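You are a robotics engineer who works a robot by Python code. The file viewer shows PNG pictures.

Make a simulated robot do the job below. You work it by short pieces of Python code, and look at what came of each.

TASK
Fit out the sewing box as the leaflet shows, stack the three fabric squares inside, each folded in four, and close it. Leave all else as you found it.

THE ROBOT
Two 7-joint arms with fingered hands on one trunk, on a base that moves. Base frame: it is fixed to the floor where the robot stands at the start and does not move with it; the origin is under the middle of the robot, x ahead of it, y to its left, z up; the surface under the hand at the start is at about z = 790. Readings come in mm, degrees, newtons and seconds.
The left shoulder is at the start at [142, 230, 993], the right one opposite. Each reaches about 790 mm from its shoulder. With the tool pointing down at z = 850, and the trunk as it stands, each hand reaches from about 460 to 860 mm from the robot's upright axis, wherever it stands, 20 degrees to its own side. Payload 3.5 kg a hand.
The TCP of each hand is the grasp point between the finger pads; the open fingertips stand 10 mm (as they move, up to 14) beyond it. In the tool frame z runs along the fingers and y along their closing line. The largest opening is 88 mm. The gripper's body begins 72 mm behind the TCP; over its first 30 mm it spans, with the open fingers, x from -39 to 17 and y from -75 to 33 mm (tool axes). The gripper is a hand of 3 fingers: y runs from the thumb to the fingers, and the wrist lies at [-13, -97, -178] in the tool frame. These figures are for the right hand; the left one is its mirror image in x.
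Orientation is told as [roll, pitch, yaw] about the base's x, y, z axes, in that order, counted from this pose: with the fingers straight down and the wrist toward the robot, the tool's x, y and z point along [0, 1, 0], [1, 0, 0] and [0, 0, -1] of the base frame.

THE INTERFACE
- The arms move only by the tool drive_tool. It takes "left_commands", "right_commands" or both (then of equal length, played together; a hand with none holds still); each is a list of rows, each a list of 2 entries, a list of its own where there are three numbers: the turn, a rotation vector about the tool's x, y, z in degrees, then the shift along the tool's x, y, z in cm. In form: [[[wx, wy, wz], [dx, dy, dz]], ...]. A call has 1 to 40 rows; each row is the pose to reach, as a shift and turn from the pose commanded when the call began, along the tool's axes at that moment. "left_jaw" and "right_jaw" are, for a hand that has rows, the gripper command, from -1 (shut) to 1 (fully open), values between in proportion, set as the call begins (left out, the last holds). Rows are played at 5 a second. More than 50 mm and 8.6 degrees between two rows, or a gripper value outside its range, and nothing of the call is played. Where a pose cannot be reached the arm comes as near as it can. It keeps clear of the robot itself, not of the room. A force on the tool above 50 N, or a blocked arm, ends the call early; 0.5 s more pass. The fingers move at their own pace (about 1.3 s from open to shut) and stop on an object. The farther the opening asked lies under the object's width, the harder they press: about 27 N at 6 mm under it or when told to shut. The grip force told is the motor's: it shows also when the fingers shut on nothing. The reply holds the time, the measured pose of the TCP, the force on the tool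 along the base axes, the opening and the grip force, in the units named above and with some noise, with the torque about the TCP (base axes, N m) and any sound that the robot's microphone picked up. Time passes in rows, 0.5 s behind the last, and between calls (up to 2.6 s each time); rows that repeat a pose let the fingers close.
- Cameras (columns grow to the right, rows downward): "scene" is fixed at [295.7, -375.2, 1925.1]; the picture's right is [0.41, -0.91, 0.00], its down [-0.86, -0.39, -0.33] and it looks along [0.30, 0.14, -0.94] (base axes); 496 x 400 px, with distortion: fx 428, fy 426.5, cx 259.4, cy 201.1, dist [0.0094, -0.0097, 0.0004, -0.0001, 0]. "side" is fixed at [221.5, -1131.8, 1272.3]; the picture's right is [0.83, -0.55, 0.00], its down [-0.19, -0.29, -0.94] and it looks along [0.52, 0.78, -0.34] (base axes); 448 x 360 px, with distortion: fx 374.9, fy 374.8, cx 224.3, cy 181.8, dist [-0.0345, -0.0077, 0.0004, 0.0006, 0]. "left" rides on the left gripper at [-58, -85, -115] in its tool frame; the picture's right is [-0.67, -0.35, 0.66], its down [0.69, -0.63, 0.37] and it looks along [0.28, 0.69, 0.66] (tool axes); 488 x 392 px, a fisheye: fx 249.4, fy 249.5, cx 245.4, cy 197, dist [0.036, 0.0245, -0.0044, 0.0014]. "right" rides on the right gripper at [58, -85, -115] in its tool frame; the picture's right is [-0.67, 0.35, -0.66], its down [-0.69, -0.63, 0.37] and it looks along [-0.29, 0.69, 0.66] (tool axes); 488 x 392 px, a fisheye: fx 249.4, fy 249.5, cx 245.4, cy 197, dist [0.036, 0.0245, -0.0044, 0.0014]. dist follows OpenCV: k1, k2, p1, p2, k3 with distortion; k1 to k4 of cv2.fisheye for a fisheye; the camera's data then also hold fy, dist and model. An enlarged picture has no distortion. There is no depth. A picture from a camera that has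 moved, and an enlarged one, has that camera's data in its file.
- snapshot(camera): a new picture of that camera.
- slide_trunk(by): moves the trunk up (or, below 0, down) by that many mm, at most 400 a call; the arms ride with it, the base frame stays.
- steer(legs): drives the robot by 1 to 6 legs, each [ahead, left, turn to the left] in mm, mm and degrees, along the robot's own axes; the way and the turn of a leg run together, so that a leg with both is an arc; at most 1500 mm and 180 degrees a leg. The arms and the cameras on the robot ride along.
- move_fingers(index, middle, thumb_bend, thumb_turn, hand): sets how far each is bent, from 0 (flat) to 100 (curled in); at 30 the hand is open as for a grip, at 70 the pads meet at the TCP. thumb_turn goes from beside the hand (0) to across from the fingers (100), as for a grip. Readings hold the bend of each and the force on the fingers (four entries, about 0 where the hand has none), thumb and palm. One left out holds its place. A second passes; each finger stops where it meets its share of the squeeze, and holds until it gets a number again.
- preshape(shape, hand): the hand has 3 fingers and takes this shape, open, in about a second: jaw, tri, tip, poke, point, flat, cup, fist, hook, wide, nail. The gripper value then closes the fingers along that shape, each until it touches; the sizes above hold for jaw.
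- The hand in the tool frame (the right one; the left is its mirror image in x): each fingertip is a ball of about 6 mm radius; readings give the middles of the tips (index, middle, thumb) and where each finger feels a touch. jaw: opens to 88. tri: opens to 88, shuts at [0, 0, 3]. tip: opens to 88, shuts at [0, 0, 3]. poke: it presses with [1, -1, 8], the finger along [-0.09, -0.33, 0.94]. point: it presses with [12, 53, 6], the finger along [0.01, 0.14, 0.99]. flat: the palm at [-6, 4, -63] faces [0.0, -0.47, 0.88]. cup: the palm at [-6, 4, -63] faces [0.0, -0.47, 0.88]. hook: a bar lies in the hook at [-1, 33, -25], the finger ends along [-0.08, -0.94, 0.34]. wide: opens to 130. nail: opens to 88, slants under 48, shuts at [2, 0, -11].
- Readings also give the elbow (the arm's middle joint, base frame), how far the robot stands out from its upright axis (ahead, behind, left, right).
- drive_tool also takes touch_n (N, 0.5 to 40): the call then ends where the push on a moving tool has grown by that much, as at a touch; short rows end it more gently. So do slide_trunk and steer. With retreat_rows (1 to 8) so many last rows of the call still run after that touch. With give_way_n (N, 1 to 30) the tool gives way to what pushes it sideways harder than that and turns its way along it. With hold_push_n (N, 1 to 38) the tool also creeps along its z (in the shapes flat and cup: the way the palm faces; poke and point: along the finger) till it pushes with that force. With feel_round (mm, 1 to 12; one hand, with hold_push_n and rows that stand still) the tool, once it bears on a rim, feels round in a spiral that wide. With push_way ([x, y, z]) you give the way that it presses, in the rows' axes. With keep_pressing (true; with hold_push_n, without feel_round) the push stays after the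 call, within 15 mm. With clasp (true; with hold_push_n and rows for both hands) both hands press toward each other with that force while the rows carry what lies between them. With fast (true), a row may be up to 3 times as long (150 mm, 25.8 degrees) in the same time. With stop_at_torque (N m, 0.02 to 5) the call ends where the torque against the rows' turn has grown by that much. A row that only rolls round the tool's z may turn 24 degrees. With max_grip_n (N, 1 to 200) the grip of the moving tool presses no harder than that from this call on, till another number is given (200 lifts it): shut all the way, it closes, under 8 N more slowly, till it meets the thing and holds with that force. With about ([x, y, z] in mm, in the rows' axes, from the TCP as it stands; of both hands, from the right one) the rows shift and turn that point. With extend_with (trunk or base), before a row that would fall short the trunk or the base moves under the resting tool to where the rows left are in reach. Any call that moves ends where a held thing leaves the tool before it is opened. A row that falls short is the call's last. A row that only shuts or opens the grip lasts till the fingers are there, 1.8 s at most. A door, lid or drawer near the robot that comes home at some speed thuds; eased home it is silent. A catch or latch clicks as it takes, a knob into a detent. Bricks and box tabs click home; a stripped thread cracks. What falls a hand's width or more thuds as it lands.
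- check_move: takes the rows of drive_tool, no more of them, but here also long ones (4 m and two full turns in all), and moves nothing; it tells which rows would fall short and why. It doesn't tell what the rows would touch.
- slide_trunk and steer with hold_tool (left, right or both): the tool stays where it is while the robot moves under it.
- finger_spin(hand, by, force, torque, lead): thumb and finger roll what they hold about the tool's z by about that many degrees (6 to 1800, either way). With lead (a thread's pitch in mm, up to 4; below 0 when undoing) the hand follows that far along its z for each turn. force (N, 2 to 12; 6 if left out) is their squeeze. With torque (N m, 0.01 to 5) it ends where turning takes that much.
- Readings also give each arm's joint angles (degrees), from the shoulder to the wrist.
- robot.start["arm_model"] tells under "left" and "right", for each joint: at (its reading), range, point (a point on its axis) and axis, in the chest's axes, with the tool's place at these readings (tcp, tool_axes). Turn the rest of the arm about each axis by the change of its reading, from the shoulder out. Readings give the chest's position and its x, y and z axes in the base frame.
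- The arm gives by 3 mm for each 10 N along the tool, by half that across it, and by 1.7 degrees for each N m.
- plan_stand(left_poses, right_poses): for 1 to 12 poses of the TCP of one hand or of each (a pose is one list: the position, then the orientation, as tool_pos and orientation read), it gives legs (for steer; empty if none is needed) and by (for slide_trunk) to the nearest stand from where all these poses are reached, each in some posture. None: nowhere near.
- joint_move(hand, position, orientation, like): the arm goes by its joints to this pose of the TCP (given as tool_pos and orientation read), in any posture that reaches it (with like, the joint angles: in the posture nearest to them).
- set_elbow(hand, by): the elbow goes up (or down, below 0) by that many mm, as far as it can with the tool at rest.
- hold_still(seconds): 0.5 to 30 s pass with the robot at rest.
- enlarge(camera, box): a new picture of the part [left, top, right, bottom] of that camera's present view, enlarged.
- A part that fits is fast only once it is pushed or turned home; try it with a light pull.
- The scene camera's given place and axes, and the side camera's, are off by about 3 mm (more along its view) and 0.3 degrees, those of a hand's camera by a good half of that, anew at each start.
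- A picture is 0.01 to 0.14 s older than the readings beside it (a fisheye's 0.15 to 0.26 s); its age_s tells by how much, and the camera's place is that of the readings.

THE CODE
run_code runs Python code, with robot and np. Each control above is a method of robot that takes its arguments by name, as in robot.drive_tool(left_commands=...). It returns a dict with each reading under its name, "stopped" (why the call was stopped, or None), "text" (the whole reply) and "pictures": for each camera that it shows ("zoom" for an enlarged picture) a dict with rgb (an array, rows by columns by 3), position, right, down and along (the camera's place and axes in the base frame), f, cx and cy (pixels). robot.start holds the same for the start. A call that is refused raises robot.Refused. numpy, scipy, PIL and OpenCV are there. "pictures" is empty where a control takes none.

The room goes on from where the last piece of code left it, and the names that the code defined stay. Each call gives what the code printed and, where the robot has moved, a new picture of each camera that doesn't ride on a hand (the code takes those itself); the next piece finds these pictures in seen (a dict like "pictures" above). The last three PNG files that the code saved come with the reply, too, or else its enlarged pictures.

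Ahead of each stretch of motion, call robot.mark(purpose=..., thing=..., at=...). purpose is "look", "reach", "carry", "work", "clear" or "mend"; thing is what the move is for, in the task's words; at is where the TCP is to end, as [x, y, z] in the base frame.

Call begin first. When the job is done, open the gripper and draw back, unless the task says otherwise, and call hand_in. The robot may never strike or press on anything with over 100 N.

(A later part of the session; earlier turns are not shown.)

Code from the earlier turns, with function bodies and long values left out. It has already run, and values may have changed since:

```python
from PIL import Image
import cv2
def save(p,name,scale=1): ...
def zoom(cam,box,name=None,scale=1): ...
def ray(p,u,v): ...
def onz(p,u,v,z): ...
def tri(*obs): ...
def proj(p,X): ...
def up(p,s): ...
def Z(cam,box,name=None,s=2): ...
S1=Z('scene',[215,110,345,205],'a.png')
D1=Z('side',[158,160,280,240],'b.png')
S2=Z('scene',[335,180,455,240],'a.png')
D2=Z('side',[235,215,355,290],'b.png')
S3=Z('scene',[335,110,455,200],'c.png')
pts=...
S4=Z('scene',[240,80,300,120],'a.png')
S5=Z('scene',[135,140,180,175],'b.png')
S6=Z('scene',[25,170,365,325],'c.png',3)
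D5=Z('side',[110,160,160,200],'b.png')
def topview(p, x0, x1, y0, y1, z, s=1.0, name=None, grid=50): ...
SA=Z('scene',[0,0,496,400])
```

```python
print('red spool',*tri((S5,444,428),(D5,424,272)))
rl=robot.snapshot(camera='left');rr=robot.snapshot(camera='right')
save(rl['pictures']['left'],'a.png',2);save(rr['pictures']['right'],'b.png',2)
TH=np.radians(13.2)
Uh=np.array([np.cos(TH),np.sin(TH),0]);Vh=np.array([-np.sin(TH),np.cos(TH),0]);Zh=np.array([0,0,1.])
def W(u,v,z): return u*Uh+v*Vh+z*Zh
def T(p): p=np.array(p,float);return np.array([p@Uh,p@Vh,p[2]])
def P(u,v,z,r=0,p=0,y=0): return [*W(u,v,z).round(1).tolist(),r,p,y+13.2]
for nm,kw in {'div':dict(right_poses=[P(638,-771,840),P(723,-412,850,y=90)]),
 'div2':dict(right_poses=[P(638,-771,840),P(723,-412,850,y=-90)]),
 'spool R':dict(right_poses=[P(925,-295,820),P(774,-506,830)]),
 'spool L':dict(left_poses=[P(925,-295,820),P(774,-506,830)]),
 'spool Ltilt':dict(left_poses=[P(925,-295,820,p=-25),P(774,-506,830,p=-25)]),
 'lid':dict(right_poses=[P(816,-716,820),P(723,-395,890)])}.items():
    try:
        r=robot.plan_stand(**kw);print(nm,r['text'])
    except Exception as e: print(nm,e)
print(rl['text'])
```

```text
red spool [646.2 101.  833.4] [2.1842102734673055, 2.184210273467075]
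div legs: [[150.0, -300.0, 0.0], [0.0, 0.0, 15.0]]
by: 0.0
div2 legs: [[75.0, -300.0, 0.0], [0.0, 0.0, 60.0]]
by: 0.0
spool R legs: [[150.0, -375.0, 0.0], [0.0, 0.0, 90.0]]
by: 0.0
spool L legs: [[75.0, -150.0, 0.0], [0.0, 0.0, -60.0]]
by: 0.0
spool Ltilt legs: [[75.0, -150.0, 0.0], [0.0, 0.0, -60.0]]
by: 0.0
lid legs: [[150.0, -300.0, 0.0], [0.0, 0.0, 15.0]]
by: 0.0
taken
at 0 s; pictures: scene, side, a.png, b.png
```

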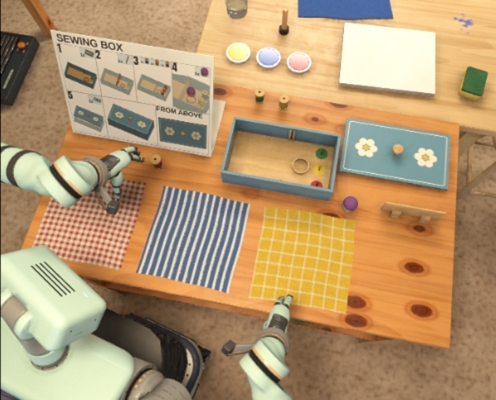

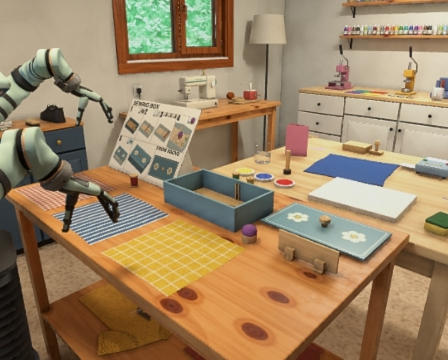

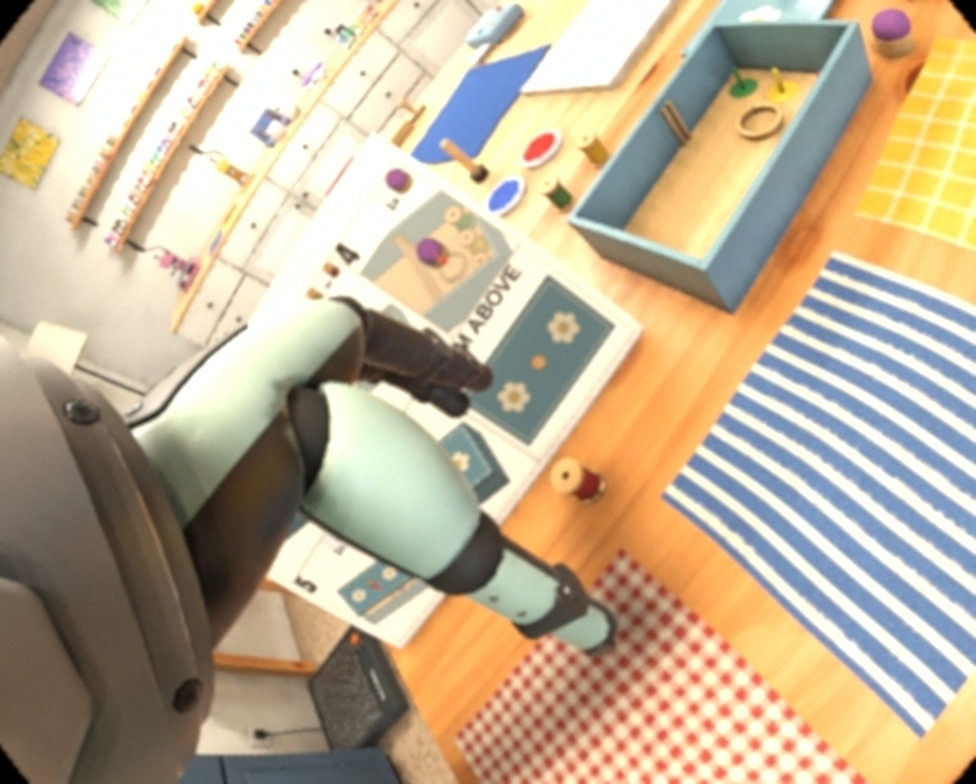

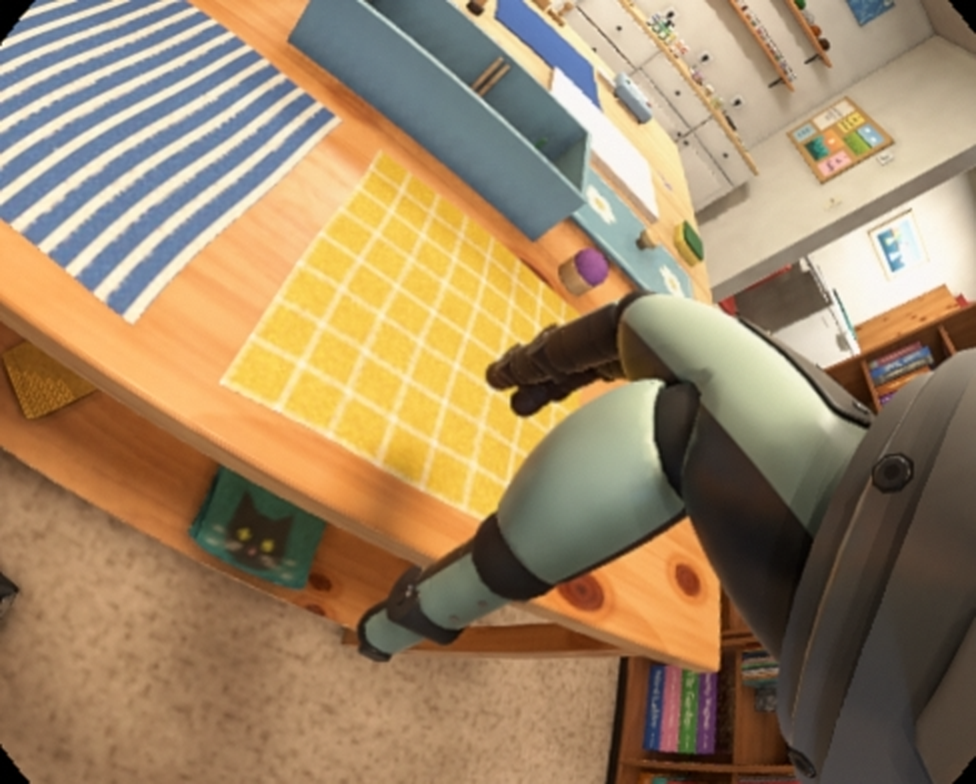

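```python
from scipy.spatial.transform import Rotation as Rot
from scipy.optimize import least_squares
R0=np.array([[0,1,0],[1,0,0],[0,0,-1.]]).T
def Rm(o): return Rot.from_euler('xyz',o,degrees=True).as_matrix()@R0
def Om(R): return Rot.from_matrix(R@R0.T).as_euler('xyz',degrees=True)
AM=robot.start['arm_model']
def rodr(a,t):
    K=np.array([[0,-a[2],a[1]],[a[2],0,-a[0]],[-a[1],a[0],0]]);return np.eye(3)+np.sin(t)*K+(1-np.cos(t))*K@K
AX={h:[np.array(a)/np.linalg.norm(a) for a in AM[h]['axis']] for h in AM}
def fk(h,q,full=False):
    m=AM[h];R=np.eye(3);t=np.zeros(3);J=[]
    for i in range(7):
        a=AX[h][i];p=np.array(m['point'][i]);Ri=rodr(a,np.radians(q[i]-m['at'][i]))
        J.append((R@p+t,R@a))
        t=R@(p-Ri@p)+t;R=R@Ri
    out=(R@np.array(m['tcp'])+t,R@np.array(m['tool_axes']).T)
    return out+(J,) if full else out
st=robot.start
C0=np.array(st['chest position']);CR0=np.array(st['chest axes']).T
for h in ['left','right']:
    p,R=fk(h,st[h+'_joint angles']);print(C0+CR0@p,Om(CR0@R),st[h+'_tool_pos'])
def chest(u,v,hd=0,dz=0):
    Rz=Rot.from_euler('z',13.2+hd,degrees=True).as_matrix()
    return W(u,v,dz)+Rz@(C0-np.array([-1.5,0.2,0])),Rz@CR0
def ik(h,pos,R,ch,q0=None,n=1):
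    c,cr=ch;pt=cr.T@(np.array(pos)-c);Rt=cr.T@R
    lo,hi=np.array(AM[h]['range']).T;lo=lo+2;hi=hi-2
    def f(q):
        p,Rq=fk(h,q);return np.r_[p-pt,Rot.from_matrix(Rq@Rt.T).as_rotvec()*300]
    def jac(q):
        p,Rq,J=fk(h,q,True);return np.array([np.r_[np.cross(a,p-o),a*300] for o,a in J]).T*np.pi/180
    best=None;rng=np.random.default_rng(0)
    for k in range(n):
        s=np.clip(q0 if (k==0 and q0 is not None) else (AM[h]['at'] if k==0 else rng.uniform(lo,hi)),lo+.01,hi-.01)
        r=least_squares(f,s,jac,bounds=(lo,hi),max_nfev=60)
        e=np.linalg.norm(r.fun)
        if best is None or e<best[0]:best=(e,r.x)
        if e<.5:break
    return best
def RT(r=0,p=0,y=0): # orientation in table frame
    return Rot.from_euler('z',13.2,degrees=True).as_matrix()@Rm([r,p,y])
for h in AM:
    m=AM[h];pp=np.array(m['point']);print(h,np.linalg.norm(np.diff(pp,axis=0),axis=1),np.array(m['tool_axes'])@(pp[5]-m['tcp']),np.array(m['tool_axes'])@(pp[6]-m['tcp']))
ch=chest(0,0)
for h,sg in [('right',-1)]:
  for pitch in [0,-15,-30]:
    for yaw in [-45,0,45,90,135]:
        ok=[u for u in range(300,1050,25) if ik(h,W(u,sg*150,810),RT(0,pitch,yaw),ch)[0]<1]
        print(h,pitch,yaw,ok[:1],ok[-1:],len(ok))
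Z('scene',[80,280,240,400],'a.png');Z('side',[0,200,200,360],'b.png');
```

```text
[ 509.6   41.3 1049.5] [-0.  -0.2  0.1] [513.4, 38.1, 1047.2]
[ 372.1 -377.1  919. ] [-0.1 -0.2  0. ] [374.5, -377.8, 915.9]
left [ 67.3  90.4 212.7  96.  194.4  55. ] [  12.8  -96.8 -177.8] [  12.7  -63.8 -133.9]
right [ 67.5  90.3 212.8  95.9 194.4  55. ] [ -12.7  -96.8 -177.9] [ -12.7  -63.8 -133.9]
right 0 -45 [625] [625] 1
right 0 0 [475] [525] 3
right 0 45 [425] [600] 4
right 0 90 [350] [525] 4
right 0 135 [325] [400] 3
right -15 -45 [] [] 0
right -15 0 [500] [525] 2
right -15 45 [450] [625] 4
right -15 90 [400] [475] 3
right -15 135 [] [] 0
right -30 -45 [425] [425] 1
right -30 0 [725] [775] 3
right -30 45 [525] [725] 9
right -30 90 [400] [650] 7
right -30 135 [] [] 0
at 0 s; pictures: a.png, b.png
```

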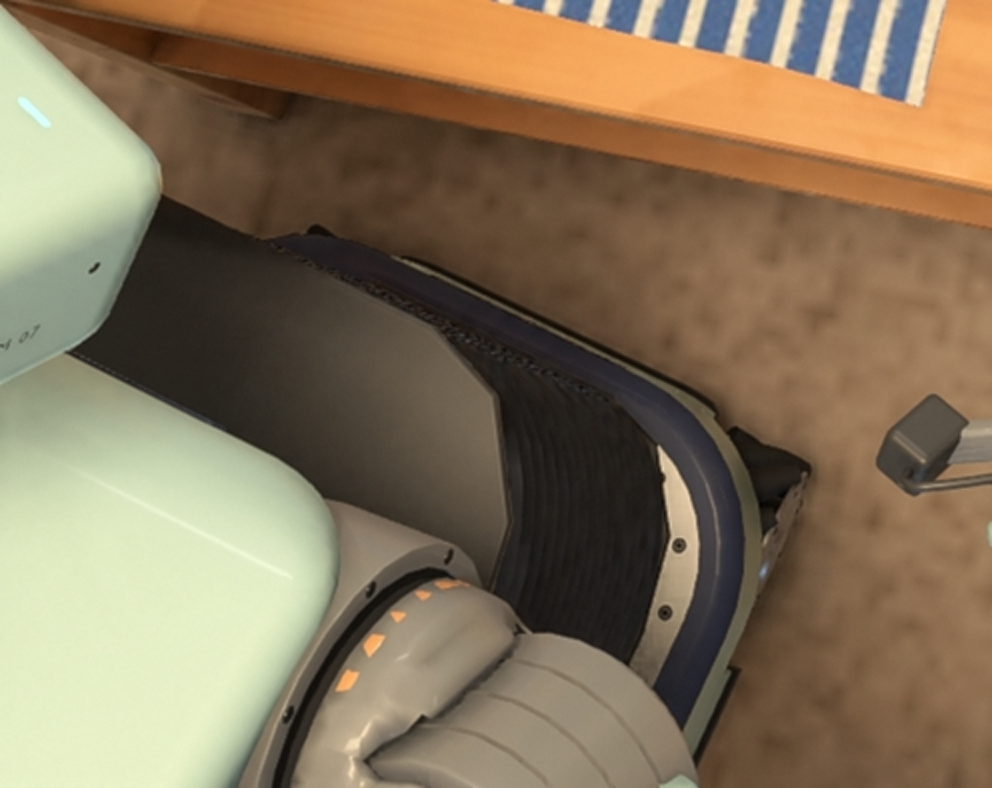

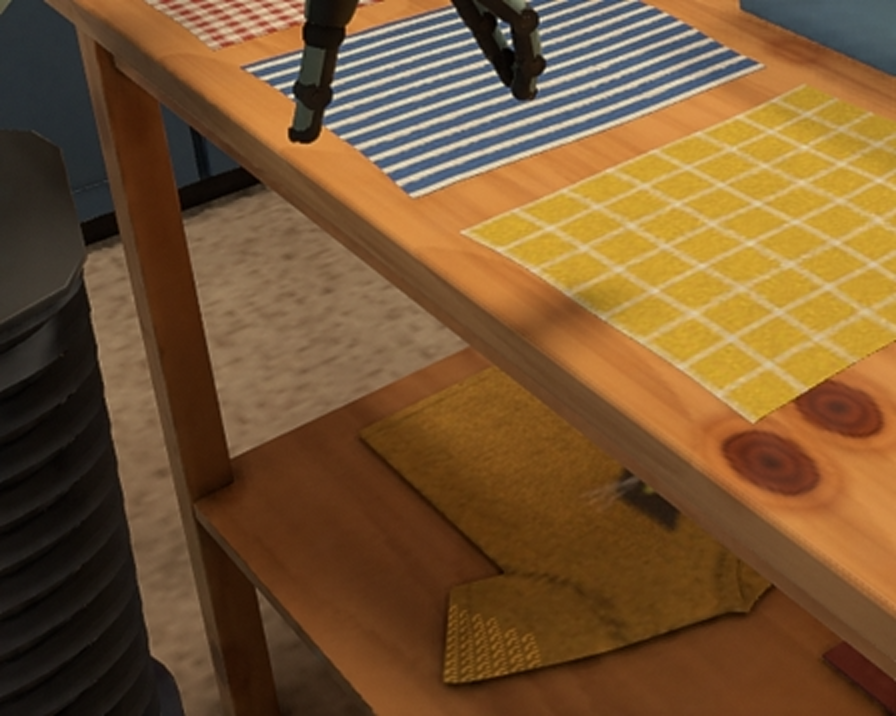

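```python
def ik(h,pos,R,ch,q0=None,n=1,it=80,mg=3):
    c,cr=ch;pt=cr.T@(np.array(pos)-c);Rt=cr.T@R
    lo,hi=np.array(AM[h]['range']).T;lo=lo+mg;hi=hi-mg
    best=None;rng=np.random.default_rng(0)
    for k in range(n):
        q=np.clip(q0 if (k==0 and q0 is not None) else (AM[h]['at'] if k==0 else rng.uniform(lo,hi)),lo,hi).astype(float)
        for i in range(it):
            p,Rq,J=fk(h,q,True)
            e=np.r_[pt-p,Rot.from_matrix(Rt@Rq.T).as_rotvec()*200];en=np.linalg.norm(e)
            if en<.3:break
            Jm=np.array([np.r_[np.cross(a,p-o),a*200] for o,a in J]).T
            if en>60:e=e*60/en
            free=np.ones(7,bool)
            for _ in range(3):
                Jf=Jm*free;dq=np.degrees(Jf.T@np.linalg.solve(Jf@Jf.T+np.eye(6)*(30+min(en,30)*10),e))
                bad=((q<=lo)&(dq<0))|((q>=hi)&(dq>0))
                if not bad.any():break
                free&=~bad
            q=np.clip(q+dq,lo,hi)
        if best is None or en<best[0]:best=(en,q)
        if en<.5:break
    return best
import time
t=time.time()
ch=chest(0,0)
for h,sg in [('right',-1)]:
  for pitch in [0,-15,-30]:
    for yaw in [-45,0,45,90,135]:
        ok=[];q=None
        for u in range(250,1050,25):
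            e,qq=ik(h,W(u,sg*150,810),RT(0,pitch,yaw),ch,q)
            if e<1: ok.append(u);q=qq
        print(h,pitch,yaw,ok[:1],ok[-1:],len(ok),q)
print(time.time()-t)
print(RT(0,-30,0)[:,2])
```

```text
right 0 -45 [] [] 0 None
right 0 0 [450] [525] 4 [-57.4 144.   82.2 123.5  84.  -78.9 111.9]
right 0 45 [425] [575] 7 [-50.2 143.7  67.6 103.9 112.  -36.3  19.9]
right 0 90 [350] [525] 8 [-51.7 144.   67.5  97.8 161.  -54.5 -50.5]
right 0 135 [300] [375] 4 [-60.4 137.7  82.5 119.4 161.  -76.6 -63.1]
right -15 -45 [] [] 0 None
right -15 0 [500] [525] 2 [-56.7 144.   76.  132.7  63.1 -84.5 130.5]
right -15 45 [450] [625] 8 [-55.1 143.9  65.9  98.1 113.6 -14.7   1.9]
right -15 90 [350] [425] 4 [-63.  125.3  75.2 122.  161.  -40.7 -62.2]
right -15 135 [300] [325] 2 [ 63.4  76.5 -38.  131.9 160.6 -91.1 -43.6]
right -30 -45 [] [] 0 None
right -30 0 [] [] 0 None
right -30 45 [475] [625] 7 [-63.  139.7  67.9 102.8 -63.6  -7.3 169. ]
right -30 90 [350] [700] 15 [  88.1   40.6  -34.8   35.1  156.  -103.6  -51.4]
right -30 135 [] [] 0 None
16.87357497215271
[ 0.5  0.1 -0.9]
at 0 s; pictures: none, as the robot has not moved
```

```python
KK={h:[np.array([[0,-a[2],a[1]],[a[2],0,-a[0]],[-a[1],a[0],0]]) for a in AX[h]] for h in AM}
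def fkb(h,Q):
    m=AM[h];N=len(Q);R=np.tile(np.eye(3),(N,1,1));t=np.zeros((N,3));O=[];A=[]
    for i in range(7):
        a=AX[h][i];p=np.array(m['point'][i]);th=np.radians(Q[:,i]-m['at'][i]);K=KK[h][i]
        Ri=np.eye(3)+np.sin(th)[:,None,None]*K+(1-np.cos(th))[:,None,None]*(K@K)
        O.append(R@p+t);A.append(R@a)
        t=np.einsum('nij,nj->ni',R,p-Ri@p)+t;R=R@Ri
    return R@np.array(m['tcp'])+t,R@np.array(m['tool_axes']).T,np.stack(O,1),np.stack(A,1)
def ikb(h,pos,R,ch,Q=None,N=150,it=60,mg=3):
    c,cr=ch;pt=(np.array(pos)-c)@cr;Rt=cr.T@R
    lo,hi=np.array(AM[h]['range']).T;lo=lo+mg;hi=hi-mg
    if Q is None: Q=np.random.default_rng(1).uniform(lo,hi,(N,7))
    Q=np.array(Q,float)
    for i in range(it):
        p,Rq,O,A=fkb(h,Q)
        e=np.concatenate([pt-p,Rot.from_matrix(Rt@Rq.transpose(0,2,1)).as_rotvec()*200],1);en=np.linalg.norm(e,axis=1)
        if en.max()<.3:break
        J=np.concatenate([np.cross(A,p[:,None]-O),A*200],2).transpose(0,2,1)
        e=e*np.minimum(1,80/(en+1e-9))[:,None];free=np.ones_like(Q,bool)
        for _ in range(2):
            Jf=J*free[:,None,:]
            dq=np.degrees(np.einsum('nji,nj->ni',Jf,np.linalg.solve(Jf@Jf.transpose(0,2,1)+np.eye(6)*(30+np.minimum(en,30)*10)[:,None,None],e[...,None])[...,0]))
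            free&=~(((Q<=lo)&(dq<0))|((Q>=hi)&(dq>0)))
        Q=np.clip(Q+dq,lo,hi)
    el=O[:,3]@cr.T+c
    return en,Q,el
def margin(h,Q):
    lo,hi=np.array(AM[h]['range']).T;return np.minimum(Q-lo,hi-Q).min(-1)
def show(h,pos,R,ch,k=8):
    en,Q,el=ikb(h,pos,R,ch);ok=en<1
    Q=Q[ok];el=el[ok];o=np.argsort(-margin(h,Q));kept=[]
    for i in o:
        if all(np.abs(Q[i]-Q[j]).max()>45 for j in kept):kept.append(i)
    for i in kept[:k]:print('   ',Q[i].round(),'m',margin(h,Q[i]).round(),'elbow',T(el[i]).round())
    if not kept:print('    none',en.min())
t=time.time()
for u in [400,550,700,800,860]:
    print(u);show('right',W(u,-150,810),RT(0,0,0),chest(0,0))
print(time.time()-t)
for u in [400,550,700,800,860]:
    print(u);show('left',W(u,150,810),RT(0,0,0),chest(0,0))
```

```text
400
    none 29.981002326857283
550
    [  65.   43.  -24.  125.   93. -143.  112.] m 19.0 elbow [ 364. -380.  822.]
    [ 142.   67. -123.  127. -136.   64.  -98.] m 17.0 elbow [ 357. -389. 1137.]
    [ 135.   69. -115.  127.   80.  -69.  116.] m 17.0 elbow [ 360. -402. 1116.]
    [ 104.   72.  -77.  127. -150.   92. -122.] m 14.0 elbow [ 368. -435. 1022.]
    [  61.  -17.   15.  125.   40. -157.   54.] m 6.0 elbow [ 305. -111.  747.]
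    [ 61. -18.  16. 125.  85. 155.  99.] m 5.0 elbow [ 303. -105.  750.]
    [ 63.  38. -20. 125. 149. 151. 168.] m 4.0 elbow [ 361. -362.  802.]
700
    [  85.   46.  -41.   87.   76. -102.   80.] m 57.0 elbow [ 412. -360.  904.]
    [114.  58. -91.  88.  87. -70.  85.] m 56.0 elbow [ 411. -370. 1037.]
    [ 114.   58.  -91.   88. -131.   69. -134.] m 33.0 elbow [ 410. -370. 1038.]
    [  74.    4.   12.   87.   37. -124.   49.] m 27.0 elbow [ 388. -191.  799.]
    [ 73.  10.   5.  87. 137. 125. 148.] m 24.0 elbow [ 393. -221.  801.]
    [ 143.   46. -139.   88.  -97.   35. -116.] m 8.0 elbow [ 399. -291. 1143.]
    [144. -15. 141.  87. -65. -51. -37.] m 6.0 elbow [ 360.  -32. 1067.]
    [ 145.   44. -143.   87.  103.  -31.   80.] m 4.0 elbow [ 397. -280. 1150.]
800
    [113.  40. -90.  48.  99. -62.  56.] m 46.0 elbow [ 444. -284. 1010.]
    [ 97.  33. -44.  47.  70. -82.  54.] m 45.0 elbow [ 444. -277.  941.]
    [ 91.  16.   2.  47.  35. -94.  40.] m 39.0 elbow [ 437. -218.  895.]
    [ 96.   2.  40.  47. 127.  90. 150.] m 22.0 elbow [ 429. -157.  902.]
    [125.  -3. 123.  47. -75. -57.  -7.] m 20.0 elbow [ 422. -108. 1010.]
    [123.  -4. 118.  47.  78.  60. 142.] m 19.0 elbow [ 422. -107. 1003.]
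    [ 120.   39. -108.   47.  -97.   54. -155.] m 17.0 elbow [ 442. -273. 1035.]
    [ 130.   32. -139.   47.  141.  -40.   42.] m 8.0 elbow [ 437. -237. 1068.]
860
    none 24.480568802899196
0.5799422264099121
400
    none 30.04827477862063
550
    [  65.   43.  -24.  125.   93. -143.  112.] m 19.0 elbow [364. 380. 822.]
    [ 142.   67. -122.  126. -136.   64.  -98.] m 18.0 elbow [ 357.  389. 1137.]
    [ 136.   69. -116.  127.   80.  -69.  116.] m 17.0 elbow [ 359.  400. 1119.]
    [ 104.   72.  -77.  127. -150.   92. -122.] m 14.0 elbow [ 368.  435. 1022.]
    [  61.  -17.   15.  125.   40. -157.   54.] m 6.0 elbow [304. 111. 747.]
    [ 61. -18.  16. 125.  85. 155.  99.] m 5.0 elbow [303. 105. 750.]
    [ 63.  38. -20. 125. 149. 151. 168.] m 4.0 elbow [361. 362. 802.]
700
    [  84.   46.  -41.   87.   76. -102.   80.] m 57.0 elbow [411. 360. 904.]
    [114.  58. -91.  88.  87. -70.  85.] m 56.0 elbow [ 410.  370. 1037.]
    [ 114.   58.  -91.   88. -131.   69. -134.] m 33.0 elbow [ 410.  370. 1038.]
    [  74.    4.   12.   87.   36. -124.   49.] m 27.0 elbow [388. 191. 799.]
    [ 73.  10.   5.  87. 137. 125. 148.] m 24.0 elbow [393. 221. 801.]
    [ 143.   46. -139.   87.  -97.   35. -116.] m 8.0 elbow [ 399.  291. 1143.]
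    [144. -15. 141.  87. -65. -51. -37.] m 6.0 elbow [ 360.   32. 1067.]
    [ 145.   44. -143.   87.  103.  -31.   80.] m 4.0 elbow [ 397.  280. 1150.]
800
    [113.  40. -90.  47.  99. -62.  56.] m 45.0 elbow [ 444.  284. 1010.]
    [ 98.  33. -44.  47.  70. -82.  54.] m 45.0 elbow [443. 277. 941.]
    [ 91.  16.   2.  47.  35. -94.  40.] m 39.0 elbow [437. 218. 895.]
    [ 96.   2.  40.  47. 127.  90. 150.] m 22.0 elbow [429. 158. 902.]
    [125.  -3. 123.  47. -75. -57.  -7.] m 20.0 elbow [ 422.  109. 1010.]
    [125.  -3. 122.  47.  75.  58. 143.] m 20.0 elbow [ 422.  109. 1010.]
    [ 120.   39. -108.   47.  -97.   54. -155.] m 17.0 elbow [ 442.  273. 1035.]
    [ 130.   32. -139.   47.  141.  -40.   42.] m 8.0 elbow [ 437.  237. 1068.]
860
    none 24.999483175367992
at 0 s; pictures: none, as the robot has not moved
```

```python
Sa=Z('scene',[80,280,240,400]);Da=Z('side',[0,200,200,360])
# shelf front edge: intersect planes from two cameras
def plane(p,a,b):
    o,d1=ray(p,*a);_,d2=ray(p,*b);n=np.cross(d1,d2);return n/np.linalg.norm(n),o
def line2(pl1,pl2,vs):
    for v in vs:
        x=np.linalg.solve(np.array([pl1[0],pl2[0],Vh]),np.array([pl1[0]@pl1[1],pl2[0]@pl2[1],v]));print(T(x))
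line2(plane(Sa,(155,62),(990,226)),plane(Da,(196,507),(390,708)),[200,0,-300,-600])
print(T(tri((Sa,152,61),(Da,196,507))[0]))
for uv in [(400,256),(712,400)]:
    for z in [100,200,300]: print(onz(Sa,*uv,z))
# table edge
Sb=Z('scene',[200,280,470,360],'a.png')
for pose in [P(1000,-230,820),P(930,-230,820),P(900,-230,820)]:
    print(robot.plan_stand(right_poses=[pose])['text'])
for x in [840,880,920,960]:
    d=R0.T@(np.array([x,230,830])-np.array(st['left_tool_pos']))/10
    print(x,robot.check_move(left_commands=[[[0,0,0],d.tolist()]])['text'])
```

```text
[323.3 200.  289.9]
[322.9   0.  304.3]
[ 322.3 -300.   325.8]
[ 321.7 -600.   347.4]
[327.1 191.8 275.5]
[226.3 112.4 100. ]
[230.1  85.7 200. ]
[233.9  59.  300. ]
[ 230. -118.  100.]
[ 233.6 -132.1  200. ]
[ 237.2 -146.2  300. ]
legs: [[750.0, 675.0, 0.0]]
by: 0.0
legs: [[525.0, 600.0, 0.0], [0.0, 0.0, 15.0]]
by: 0.0
legs: [[525.0, 600.0, 0.0], [0.0, 0.0, 15.0]]
by: 0.0
840 left hand would fall short: row 1 (row 1: the arm is stretched; short by 10.0 mm and 0.0 degrees; the last pose is in reach with the trunk moved by -50.0 mm; with extend_with the robot looks for a place from which the rows are in reach)
left fingertips at the last pose, as now bent (base frame): [[888.0, 228.0, 829.0], [889.0, 242.0, 828.0], [789.0, 233.0, 830.0]]
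880 left hand would fall short: row 1 (row 1: the arm is stretched; short by 63.0 mm and 0.0 degrees; no clear posture reaches the last pose from here; it does with the base 100.0 mm ahead and 0.0 to the left; with extend_with the robot looks for a place from which the rows are in reach)
left fingertips at the last pose, as now bent (base frame): [[928.0, 228.0, 829.0], [929.0, 242.0, 828.0], [829.0, 233.0, 830.0]]
920 left hand would fall short: row 1 (row 1: the arm is stretched; short by 113.0 mm and 0.0 degrees; no clear posture reaches the last pose from here; it does with the base 200.0 mm ahead and 0.0 to the left; with extend_with the robot looks for a place from which the rows are in reach)
left fingertips at the last pose, as now bent (base frame): [[968.0, 228.0, 829.0], [969.0, 242.0, 828.0], [869.0, 233.0, 830.0]]
960 left hand would fall short: row 1 (row 1: the arm is stretched; short by 162.0 mm and 0.0 degrees; no clear posture reaches the last pose from here; it does with the base 200.0 mm ahead and 0.0 to the left; with extend_with the robot looks for a place from which the rows are in reach)
left fingertips at the last pose, as now bent (base frame): [[1008.0, 228.0, 829.0], [1009.0, 242.0, 828.0], [909.0, 233.0, 830.0]]
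at 0 s; pictures: scene, side, a.png
```

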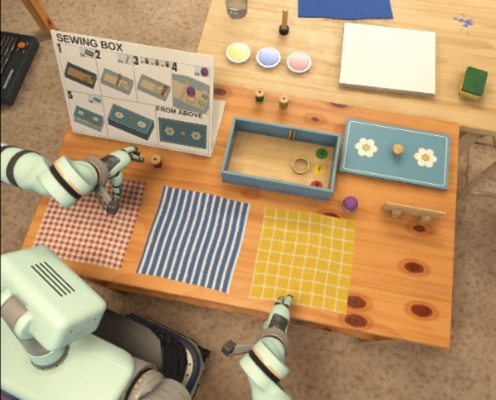

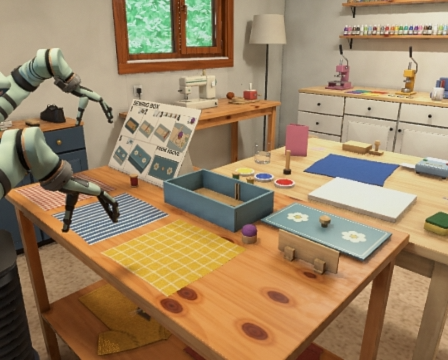

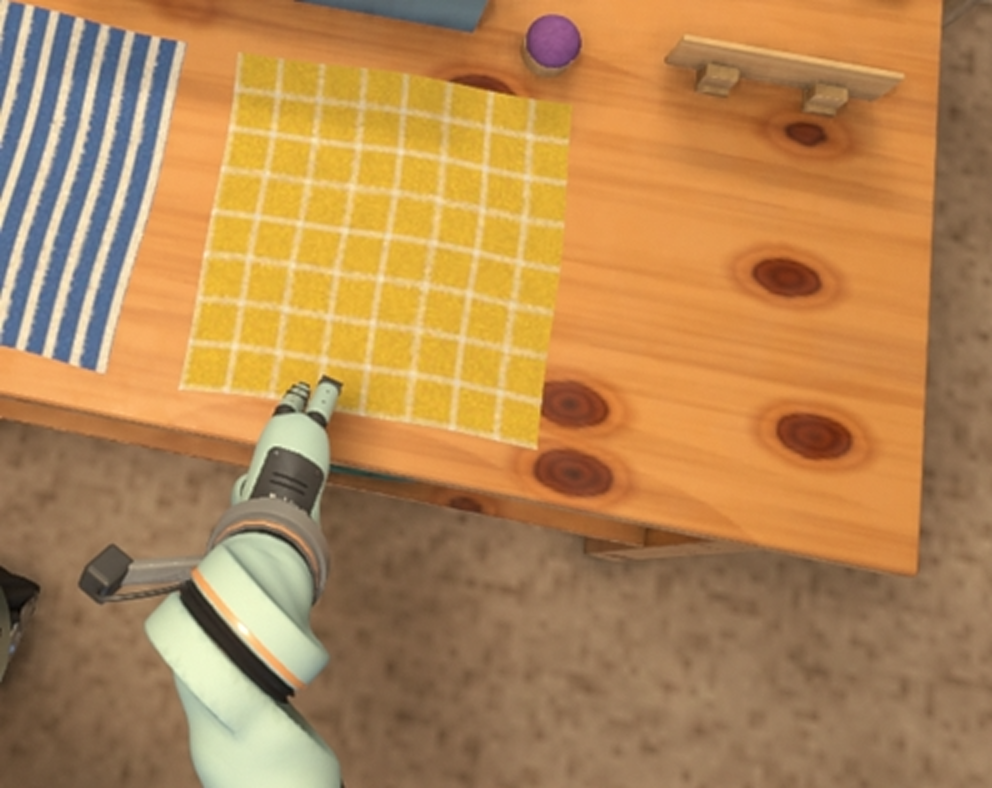

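```python
def chk(x,y,z,o=[0,0,0]):
    Rl=Rm(st['left_orientation'])
    d=Rl.T@(np.array([x,y,z])-np.array(st['left_tool_pos']))/10
    w=Rot.from_matrix(Rl.T@Rm(o)).as_rotvec(degrees=True)
    return robot.check_move(left_commands=[[w.tolist(),d.tolist()]])['text'].split('\n')[0]
for x in [825,835,850,860,870]: print(x,chk(x,230,820)[:230])
for x in [870,880,890,900,915]: print(x,chk(x,200,820,[0,-12,0])[:230])
for x in [480,440,400,360]: print(x,chk(x,130,800)[:260])
```

```text
825 every row is in reach
835 left hand would fall short: row 1 (row 1: the arm is stretched; short by 3.0 mm and 0.0 degrees; the last pose is in reach with the trunk moved by -50.0 mm; with extend_with the robot looks for a place from which the rows are in r
850 left hand would fall short: row 1 (row 1: the arm is stretched; short by 24.0 mm and 0.0 degrees; the last pose is in reach with the trunk moved by -50.0 mm; with extend_with the robot looks for a place from which the rows are in 
860 left hand would fall short: row 1 (row 1: the arm is stretched; short by 36.0 mm and 0.0 degrees; no clear posture reaches the last pose from here; it does with the base 100.0 mm ahead and 0.0 to the left; it does with the tool tu
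870 left hand would fall short: row 1 (row 1: the arm is stretched; short by 50.0 mm and 0.0 degrees; no clear posture reaches the last pose from here; it does with the base 100.0 mm ahead and 0.0 to the left; with extend_with the rob
870 left hand would fall short: row 1 (row 1: the arm is stretched; short by 4.0 mm and 0.0 degrees; the last pose is in reach with the trunk moved by -50.0 mm; with extend_with the robot looks for a place from which the rows are in r
880 left hand would fall short: row 1 (row 1: the arm is stretched; short by 18.0 mm and 0.0 degrees; the last pose is in reach with the trunk moved by -50.0 mm; with extend_with the robot looks for a place from which the rows are in 
890 left hand would fall short: row 1 (row 1: the arm is stretched; short by 31.0 mm and 1.0 degrees; the last pose is in reach with the trunk moved by -50.0 mm; with extend_with the robot looks for a place from which the rows are in 
900 left hand would fall short: row 1 (row 1: the arm is stretched; short by 45.0 mm and 1.0 degrees; no clear posture reaches the last pose from here; it does with the base 100.0 mm ahead and 0.0 to the left; with extend_with the rob
915 left hand would fall short: row 1 (row 1: the arm is stretched; short by 65.0 mm and 1.0 degrees; no clear posture reaches the last pose from here; it does with the base 100.0 mm ahead and 0.0 to the left; with extend_with the rob
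480 every row is in reach
440 left hand would fall short: row 1 (row 1: joint 4 at its end (1 is at the shoulder); short by 43.0 mm and 0.0 degrees; another posture of the arm reaches the last pose; with extend_with the robot looks for a place from which the rows are in reach)
400 left hand would fall short: row 1 (row 1: joint 4 at its end (1 is at the shoulder); short by 91.0 mm and 0.0 degrees; the last pose is in reach with the trunk moved by 100.0 mm; with extend_with the robot looks for a place from which the rows are in reach)
360 left hand would fall short: row 1 (row 1: joint 4 at its end (1 is at the shoulder); short by 124.0 mm and 0.0 degrees; the last pose is in reach with the trunk moved by 100.0 mm; with extend_with the robot looks for a place from which the rows are in reach)
at 0 s; pictures: scene, side
```

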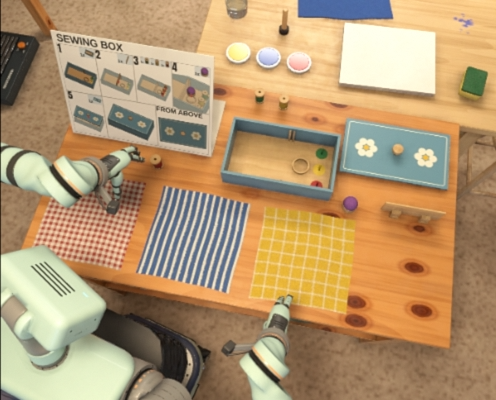

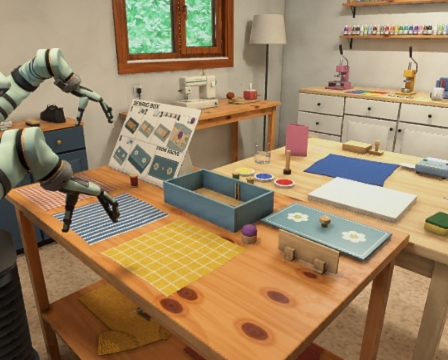

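```python
La=Z('scene',[45,25,225,165]);Lb=Z('side',[100,90,205,190])
for k,(a,b) in {'TR':((933,180),(801,145)),'TL':((31,35),(311,67)),'BL':((154,600),(131,541))}.items():
    x,e=tri((La,*a),(Lb,*b));print(k,T(x),e)
print('BR',T(onz(La,918,735,791)))
print('back',T(onz(SA,450,207,791)))
for k,x in {'green':[967.7,-76.3,832.8],'yel':[976.8,-151.3,832.7],'red':[646.2,101,833.4],'dL':[779.5,-528.3,851.7],'dR':[815.9,-681.7,851.6]}.items():print(k,T(x))
def chest2(u,v,hd=0,dx=0,dz=0,dp=0):
    c,cr=chest(u,v,hd);Rz=Rot.from_euler('z',13.2+hd,degrees=True).as_matrix()
    return c+Rz@np.array([dx,0,dz]),cr@Rot.from_euler('y',dp,degrees=True).as_matrix()
ch=chest2(52,-490,0,20,-60,5)
for h,pos,o in [('left',(925,-295,822),(0,-6,0)),('left',(925,-295,822),(0,-6,-20)),('left',(916,-370,822),(0,-6,-20)),('left',(774,-506,830),(0,-6,-80)),('left',(774,-506,900),(0,-6,-80)),('left',(652,-49,822),(0,0,0)),('left',(670,-506,830),(0,0,-90)),('right',(638,-771,838),(0,0,0)),('right',(723,-412,840),(0,0,90)),('right',(723,-412,920),(0,0,90))]:
    print(h,pos,o);show(h,W(*pos),RT(*o),ch,3)
```

```text
TR [ 855.3 -195.4 1057.5] [2.0117041868021195, 2.011704186802309]
TL [ 855.9  225.8 1056.3] [2.1035404464505896, 2.1035404464504155]
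BL [706.  225.8 797.4] [2.560203066698668, 2.560203066698575]
BR [ 706.6 -192.9  791. ]
back [ 887. -207.  791.]
green [ 924.7 -295.3  832.8]
yel [ 916.4 -370.4  832.7]
red [652.2 -49.2 833.4]
dL [ 638.3 -692.3  851.7]
dR [ 638.7 -850.   851.6]
left (925, -295, 822) (0, -6, 0)
    none 4.426546769507988
left (925, -295, 822) (0, -6, -20)
    none 12.62479149794477
left (916, -370, 822) (0, -6, -20)
    none 7.85758586933782
left (774, -506, 830) (0, -6, -80)
    [126.  34. -89.  42. -61.  74. 106.] m 40.0 elbow [ 515. -252.  981.]
    [ 114.   29.  -49.   42. -106.   90.  108.] m 40.0 elbow [ 521. -258.  927.]
    [112.  28. -44.  42. 123. -92. -18.] m 40.0 elbow [ 521. -261.  921.]
left (774, -506, 900) (0, -6, -80)
    [133.  30. -90.  30. -62.  86. 101.] m 28.0 elbow [ 507. -281. 1010.]
    [124.  27. -50.  30. 134. -98. -18.] m 28.0 elbow [ 515. -285.  977.]
    [ 122.    6.   40.   30.   58. -125.  -15.] m 28.0 elbow [ 506. -349.  954.]
left (652, -49, 822) (0, 0, 0)
    [ 41.  99.  -1. 100. 107. -78.  45.] m 44.0 elbow [283.  38. 943.]
    [ 90. 109. -60. 102. 110. -64.  40.] m 38.0 elbow [275.  29. 996.]
    [ 134.  109. -106.  103.  108.  -63.   40.] m 36.0 elbow [ 275.   27. 1001.]
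left (670, -506, 830) (0, 0, -90)
    [ 109.   41.  -52.   77. -105.   92.  122.] m 50.0 elbow [ 515. -194.  918.]
    [  99.   28.  -28.   76.  120. -115.    8.] m 44.0 elbow [ 514. -234.  855.]
    [133.  48. -96.  77. -59.  65. 118.] m 37.0 elbow [ 495. -193. 1026.]
right (638, -771, 838) (0, 0, 0)
    [  75.   83.  -23.  119.  104. -106.   84.] m 25.0 elbow [ 367. -987.  911.]
    [113.  97. -72. 120. 102. -82.  80.] m 24.0 elbow [ 340. -988.  997.]
    [ 119.   97.  -78.  120. -125.   81. -147.] m 24.0 elbow [ 338. -987. 1003.]
right (723, -412, 840) (0, 0, 90)
    [123.  26. -68.  43. -90.  88. 108.] m 41.0 elbow [ 516. -687.  965.]
    [ 115.   19.  -40.   43.  121. -103.  -12.] m 41.0 elbow [ 517. -671.  926.]
    [ 138.   26. -110.   43.  -42.   75.  100.] m 32.0 elbow [ 501. -674. 1022.]
right (723, -412, 920) (0, 0, 90)
    [138.  21. -91.  26. -65.  96.  96.] m 24.0 elbow [ 493. -645. 1026.]
    [ 129.   16.  -38.   25. -126.  111.   95.] m 23.0 elbow [ 500. -637.  994.]
    [ 129.   17.  -42.   25.  130. -110.  -14.] m 23.0 elbow [ 500. -638.  996.]
at 0 s; pictures: 055_zoom.png, 056_zoom.png
```

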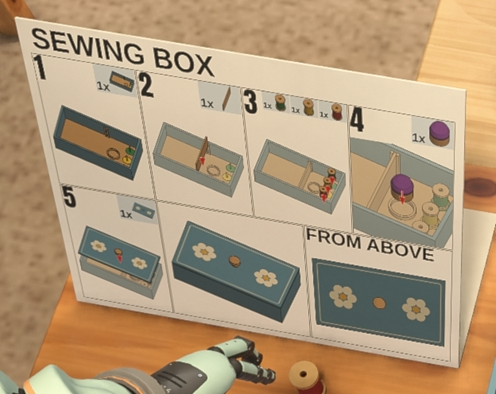

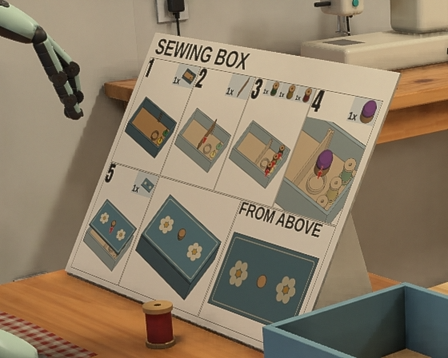

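```python
from scipy.spatial.transform import Slerp
S=dict(st)
def upd(r):
    for k,v in r.items():
        if k not in('pictures',): S[k]=v
    return r
def pose(h): return np.array(S[h+'_tool_pos'],float),Rm(S[h+'_orientation'])
def OT(R): return Om(Rot.from_euler('z',-13.2,degrees=True).as_matrix()@R)
def rep(r=None,hs=('right',)):
    for h in hs:
        p,R=pose(h);print(h,'T',T(p),'o',OT(R),'F',T(S[h+'_wrist_force']),'w',S[h+'_gripper_width'],'g',S[h+'_finger_force'],'q',np.round(S[h+'_joint angles']))
    if r is not None:
        print('t',S['time_s'],'stopped:',r.get('stopped'))
        for l in r['text'].split('\n'):
            if not any(l.startswith(k) for k in ('left_','right_','time_s','trunk travel','robot x','stands out','chest')): print('  |',l)
def chnow(): return np.array(S['chest position']),np.array(S['chest axes']).T
def drive_to(u,v,hd=0,**kw):
    x,y,a=S['robot x, y, heading'];D=W(u,v,0)[:2]-[x,y];th=13.2+hd-a
    b=np.radians(a+th/2);k=1 if abs(th)<1e-3 else np.radians(th/2)/np.sin(np.radians(th/2))
    leg=[float(k*(D[0]*np.cos(b)+D[1]*np.sin(b))),float(k*(-D[0]*np.sin(b)+D[1]*np.cos(b))),float(th)]
    r=upd(robot.steer(legs=[leg],**kw));x,y,a=S['robot x, y, heading'];print('base',T([x,y,0]),a);return r
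robot.mark(purpose='reach',thing='divider',at=W(638,-771,900).tolist())
r=drive_to(50,-130);rep(r,('left','right'));print(r['text'])
```

```text
base [  48.9 -131.4    0. ] 13.1
left T [ 563.2  -93.8 1046.3] o [ 0.2  0.1 -0.3] F [ 0.4  0.4 -0.2] w 87.7 g 0.1 q [ 143.   57.  -74.  106.  130. -115.  120.]
right T [ 424.7 -511.8  917. ] o [ 0.1  0.1 -0.2] F [-0.2 -1.2 -0.2] w 87.6 g 0.1 q [-35.  80.  86. 140. 122. -95.  66.]
t 1.9 stopped: None
time_s: 1.9
left_tool_pos: [569.7, 37.3, 1046.3]
left_orientation: [0.2, 0.1, 12.9]
left_wrist_force: [0.3, 0.5, -0.2]
left_torque: [0.0, 0.0, -0.03]
left_gripper_width: 87.7
left_finger_force: 0.1
left_shape: jaw
left_bend: [30.0, 30.0, 30.0, 97.0]
left_finger forces: [0.1, 0.0, 0.1, 0.0, 0.0, 0.0]
left_fingertips: [[-5.1, 48.6, 1.2], [9.2, 50.2, 3.1], [-0.3, -49.5, 1.2]]
left_joint angles: [142.9, 56.6, -74.5, 106.3, 129.8, -115.3, 119.6]
left_elbow: [366.1, 288.5, 1166.7]
right_tool_pos: [530.4, -401.3, 917.0]
right_orientation: [0.1, 0.1, 13.0]
right_wrist_force: [0.1, -1.2, -0.2]
right_torque: [-0.01, -0.03, -0.02]
right_gripper_width: 87.6
right_finger_force: 0.1
right_shape: jaw
right_bend: [30.0, 30.0, 30.0, 97.0]
right_finger forces: [0.0, 0.0, 0.0, 0.0, 0.1, 0.1]
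right_fingertips: [[4.7, 49.4, 1.9], [-9.2, 50.3, 2.5], [-0.1, -49.8, 1.2]]
right_joint angles: [-34.7, 80.4, 85.7, 139.8, 121.9, -95.4, 65.5]
right_elbow: [249.9, -630.5, 992.7]
trunk travel left (down, up): [-75.0, 380.0]
robot x, y, heading: [77.6, -116.8, 13.1]
stands out: [577.0, 247.0, 387.0, 607.0]
chest position: [162.5, -98.2, 977.9]
chest axes: [[0.905, 0.2075, -0.3713], [-0.2232, 0.9748, 0.0009], [0.3621, 0.0821, 0.9285]]
at 2 s; pictures: scene, side
```

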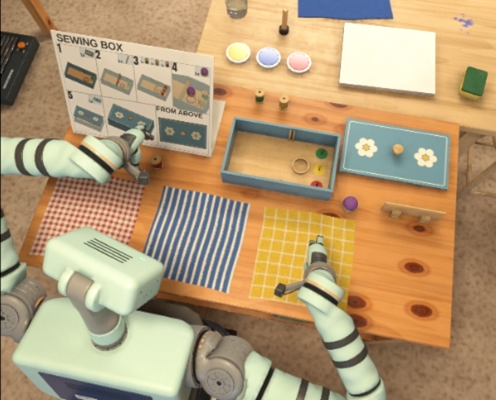

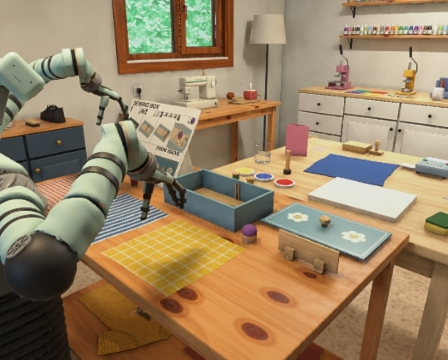

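```python
ch=chnow()
for pos,o in [((638,-771,920),(0,0,0)),((723,-412,900),(0,0,-90)),((723,-412,900),(0,0,90)),((900,-295,822),(0,-10,15)),((774,-506,830),(0,0,-90)),((652,-49,822),(0,0,45)),((625,-603,815),(0,0,-45))]:
    print(pos,o);show('right',W(*pos),RT(*o),ch,5)
en,Q,el=ikb('right',W(638,-771,920),RT(0,0,0),ch,N=600);ok=(en<1)&(Q[:,5]<0)&(el[:,2]>950)
q0=np.array(S['right_joint angles']);res=[]
for q,e in zip(Q[ok],el[ok]):
    path=q0+np.linspace(0,1,21)[:,None]*(q-q0);p,Rq,O,A=fkb('right',path);p=p@ch[1].T+ch[0]
    a,b=p[0],p[-1];d=(b-a)/np.linalg.norm(b-a);dev=np.linalg.norm((p-a)-np.outer((p-a)@d,d),axis=1).max()
    res.append((q.round(),round(dev),round(p[:,2].min()),round(e[2])))
res.sort(key=lambda r:r[0][0])
for r in res[::max(1,len(res)//20)]:print(r)
```

```text
(638, -771, 920) (0, 0, 0)
    [ 111.   50.   91.   50.  -13. -115.  -32.] m 48.0 elbow [ 450. -521. 1026.]
    [112.  50.  92.  50.  89. 114.  71.] m 48.0 elbow [ 450. -520. 1029.]
    [  69.   74.   19.   49.   91. -115.    9.] m 47.0 elbow [ 351. -624.  953.]
    [  68.   90.  -17.   49. -118.   93.  129.] m 43.0 elbow [ 310. -645. 1000.]
    [ 118.   99. -101.   50.  -75.   72.  131.] m 41.0 elbow [ 296. -637. 1066.]
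(723, -412, 900) (0, 0, -90)
    [ 133.   51. -112.   65. -132.  126. -102.] m 32.0 elbow [ 458. -449. 1108.]
    [ 103.   -4.   50.   65.  -31. -138.  107.] m 19.0 elbow [ 473. -258.  927.]
    [ 140.   -5.  128.   65.    9.   86. -135.] m 18.0 elbow [ 441. -214. 1080.]
    [ 138.   -6.  123.   65. -115.  -88.   94.] m 17.0 elbow [ 443. -211. 1069.]
    [ 141.   46. -131.   65.  143. -112.  157.] m 15.0 elbow [ 450. -422. 1138.]
(723, -412, 900) (0, 0, 90)
    [117.  61. -91.  43. -71. 108.  62.] m 41.0 elbow [ 450. -512. 1052.]
    [ 101.   55.  -43.   42. -118.  127.   61.] m 37.0 elbow [ 460. -509.  996.]
    [129.  24. 126.  42.  40. 141.   6.] m 21.0 elbow [ 486. -367. 1067.]
    [  96.   47.  -16.   42.  141. -144.  -17.] m 20.0 elbow [ 470. -489.  969.]
    [ 131.   25.  133.   42.  -42. -135.  -69.] m 14.0 elbow [ 483. -372. 1077.]
(900, -295, 822) (0, -10, 15)
    [110.  10.  85.  23. -31. -60. -14.] m 21.0 elbow [ 495. -324.  970.]
    [111.  32. -90.  23. 119. -46.  10.] m 21.0 elbow [ 497. -380.  989.]
    [103.  28. -39.  22.  75. -58.  12.] m 20.0 elbow [ 497. -376.  964.]
    [103.  14.  37.  22.  11. -66.  -2.] m 20.0 elbow [ 495. -342.  953.]
    [104.  13.  48.  23. 147.  65. 140.] m 17.0 elbow [ 495. -337.  955.]
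(774, -506, 830) (0, 0, -90)
    [  98.   14.   46.   42.  -25. -122.  107.] m 37.0 elbow [ 492. -351.  926.]
    [ 120.   47. -114.   42. -125.  108. -108.] m 33.0 elbow [ 479. -449. 1044.]
    [ 118.    9.  109.   42.   25.   90. -138.] m 32.0 elbow [ 492. -309. 1001.]
    [116.   8. 102.  42. -93. -93.  94.] m 31.0 elbow [ 492. -309.  991.]
    [ 120.   47. -115.   42.  125. -108.  141.] m 31.0 elbow [ 479. -448. 1044.]
(652, -49, 822) (0, 0, 45)
    [107.  34. -69.  88.  89. -74.  56.] m 56.0 elbow [ 496. -396.  979.]
    [ 139.   33. -115.   88.  107.  -33.   49.] m 31.0 elbow [ 465. -353. 1122.]
    [ 142.   31. -119.   87.  -84.   29. -148.] m 24.0 elbow [ 459. -343. 1133.]
    [  79.    0.  -15.   86.   65. -121.   45.] m 23.0 elbow [ 438. -285.  817.]
    [ 77.  -9.  -6.  86. 149. 126. 130.] m 14.0 elbow [ 418. -250.  808.]
(625, -603, 815) (0, 0, -45)
    [  43.   80.   -7.  105.   86. -113.  105.] m 39.0 elbow [ 290. -650.  921.]
    [ 78. 100. -60. 107.  88. -87. 106.] m 37.0 elbow [ 283. -650. 1030.]
    [ 122.  101. -111.  107.   86.  -77.  107.] m 36.0 elbow [ 287. -639. 1068.]
    [  70.   11.   50.  106.   15. -132.   39.] m 32.0 elbow [ 429. -384.  785.]
    [ 70.  11.  50. 106.  99. 132. 123.] m 32.0 elbow [ 429. -385.  785.]
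(array([-63., 127.,  76.,  34., 153., -76., -13.]), 25, 920, 1059)
(array([-63., 127.,  76.,  34., 153., -76., -13.]), 25, 920, 1059)
(array([-56., 128.,  61.,  34., 161., -73., -16.]), 27, 905, 1066)
(array([-56., 128.,  61.,  34., 161., -73., -16.]), 27, 905, 1066)
(array([-56., 128.,  61.,  34., 161., -73., -16.]), 27, 905, 1066)
(array([ -39.,  144.,  -15.,   35., -128.,  -72.,  -37.]), 176, 916, 1097)
(array([ -38.,  137.,    5.,   35., -154.,  -69.,  -31.]), 245, 920, 1093)
(array([ -38.,  142.,  -11.,   35., -134.,  -71.,  -36.]), 192, 918, 1097)
(array([  66.,   81.,    4.,   48.,  104., -104.,    8.]), 27, 919, 972)
(array([  67.,   76.,   15.,   48.,   96., -111.,    9.]), 45, 920, 959)
(array([ 70.,  92., -25.,  49., 122., -90.,   3.]), 62, 898, 1008)
(array([ 85.,  97., -54.,  50., 133., -81.,  -2.]), 107, 873, 1036)
(array([  94.,   53.,   67.,   50.,   31., -129.,  -10.]), 234, 904, 970)
(array([100.,  99., -76.,  50., 139., -76.,  -6.]), 133, 859, 1051)
(array([ 104.,   51.,   82.,   50.,    3., -122.,  -24.]), 304, 885, 1003)
(array([ 112.,   50.,   93.,   50.,  -16., -114.,  -34.]), 356, 867, 1031)
(array([ 117.,   99., -100.,   50.,  145.,  -72.,   -9.]), 159, 845, 1066)
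(array([ 126.,   98., -112.,   50.,  148.,  -71.,  -11.]), 171, 837, 1073)
(array([131.,  55., 121.,  50., -65., -90., -51.]), 479, 802, 1101)
(array([ 139.,   96., -133.,   49.,  156.,  -67.,  -15.]), 194, 818, 1088)
(array([ 144.,   95., -143.,   49.,  161.,  -65.,  -18.]), 206, 807, 1095)
(array([ 145.,   65.,  144.,   49., -105.,  -72.,  -52.]), 564, 735, 1136)
at 2 s; pictures: none, as the robot has not moved
```

```python
en,Q,el=ikb('right',W(636,-771,905),RT(0,0,0),ch,Q=[[68,87,-12,49,115,-97,5]]);print(en,Q,el)
path=q0+np.linspace(0,1,11)[:,None]*(Q[0]-q0);p,Rq,O,A=fkb('right',path);print([T(x).round().tolist() for x in p@ch[1].T+ch[0]])
r=upd(robot.joint_move(hand='right',position=W(636,-771,905).tolist(),orientation=[0,0,13.2],like=Q[0].tolist()));rep(r)
def cam(h,name=None,s=2):
    p=robot.snapshot(camera=h)['pictures'][h]
    if name: save(p,name,s)
    return p
pr=cam('right','a.png');print({k:v for k,v in pr.items() if k!='rgb'})
```

```text
[0.] [[ 61.6  88.3 -10.1  50.6 115.1 -92.4   4.3]] [[ 445.1 -560.5  986.4]]
[[421.0, -511.0, 920.0], [453.0, -536.0, 926.0], [484.0, -561.0, 927.0], [514.0, -587.0, 925.0], [543.0, -611.0, 919.0], [569.0, -635.0, 913.0], [593.0, -660.0, 907.0], [612.0, -685.0, 902.0], [627.0, -712.0, 900.0], [635.0, -740.0, 900.0], [636.0, -771.0, 905.0]]
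right T [ 636.7 -770.4  904.9] o [-0.1  0.1 -0. ] F [ 0.1  0.4 -0.6] w 87.4 g 0.1 q [ 59.  89.  -8.  53. 116. -92.   6.]
t 5.3 stopped: None
{'position': array([ 699.1, -568. , 1019.7]), 'right': array([ 0.5, -0.6,  0.7]), 'down': array([-0.5, -0.8, -0.4]), 'along': array([ 0.7, -0.1, -0.7]), 'f': 249.4, 'cx': 245.4, 'cy': 197.0, 'fy': 249.5, 'dist': array([ 0.,  0., -0.,  0.]), 'model': 'fisheye', 'age_s': 0.163}
at 5 s; pictures: scene, side, a.png
```

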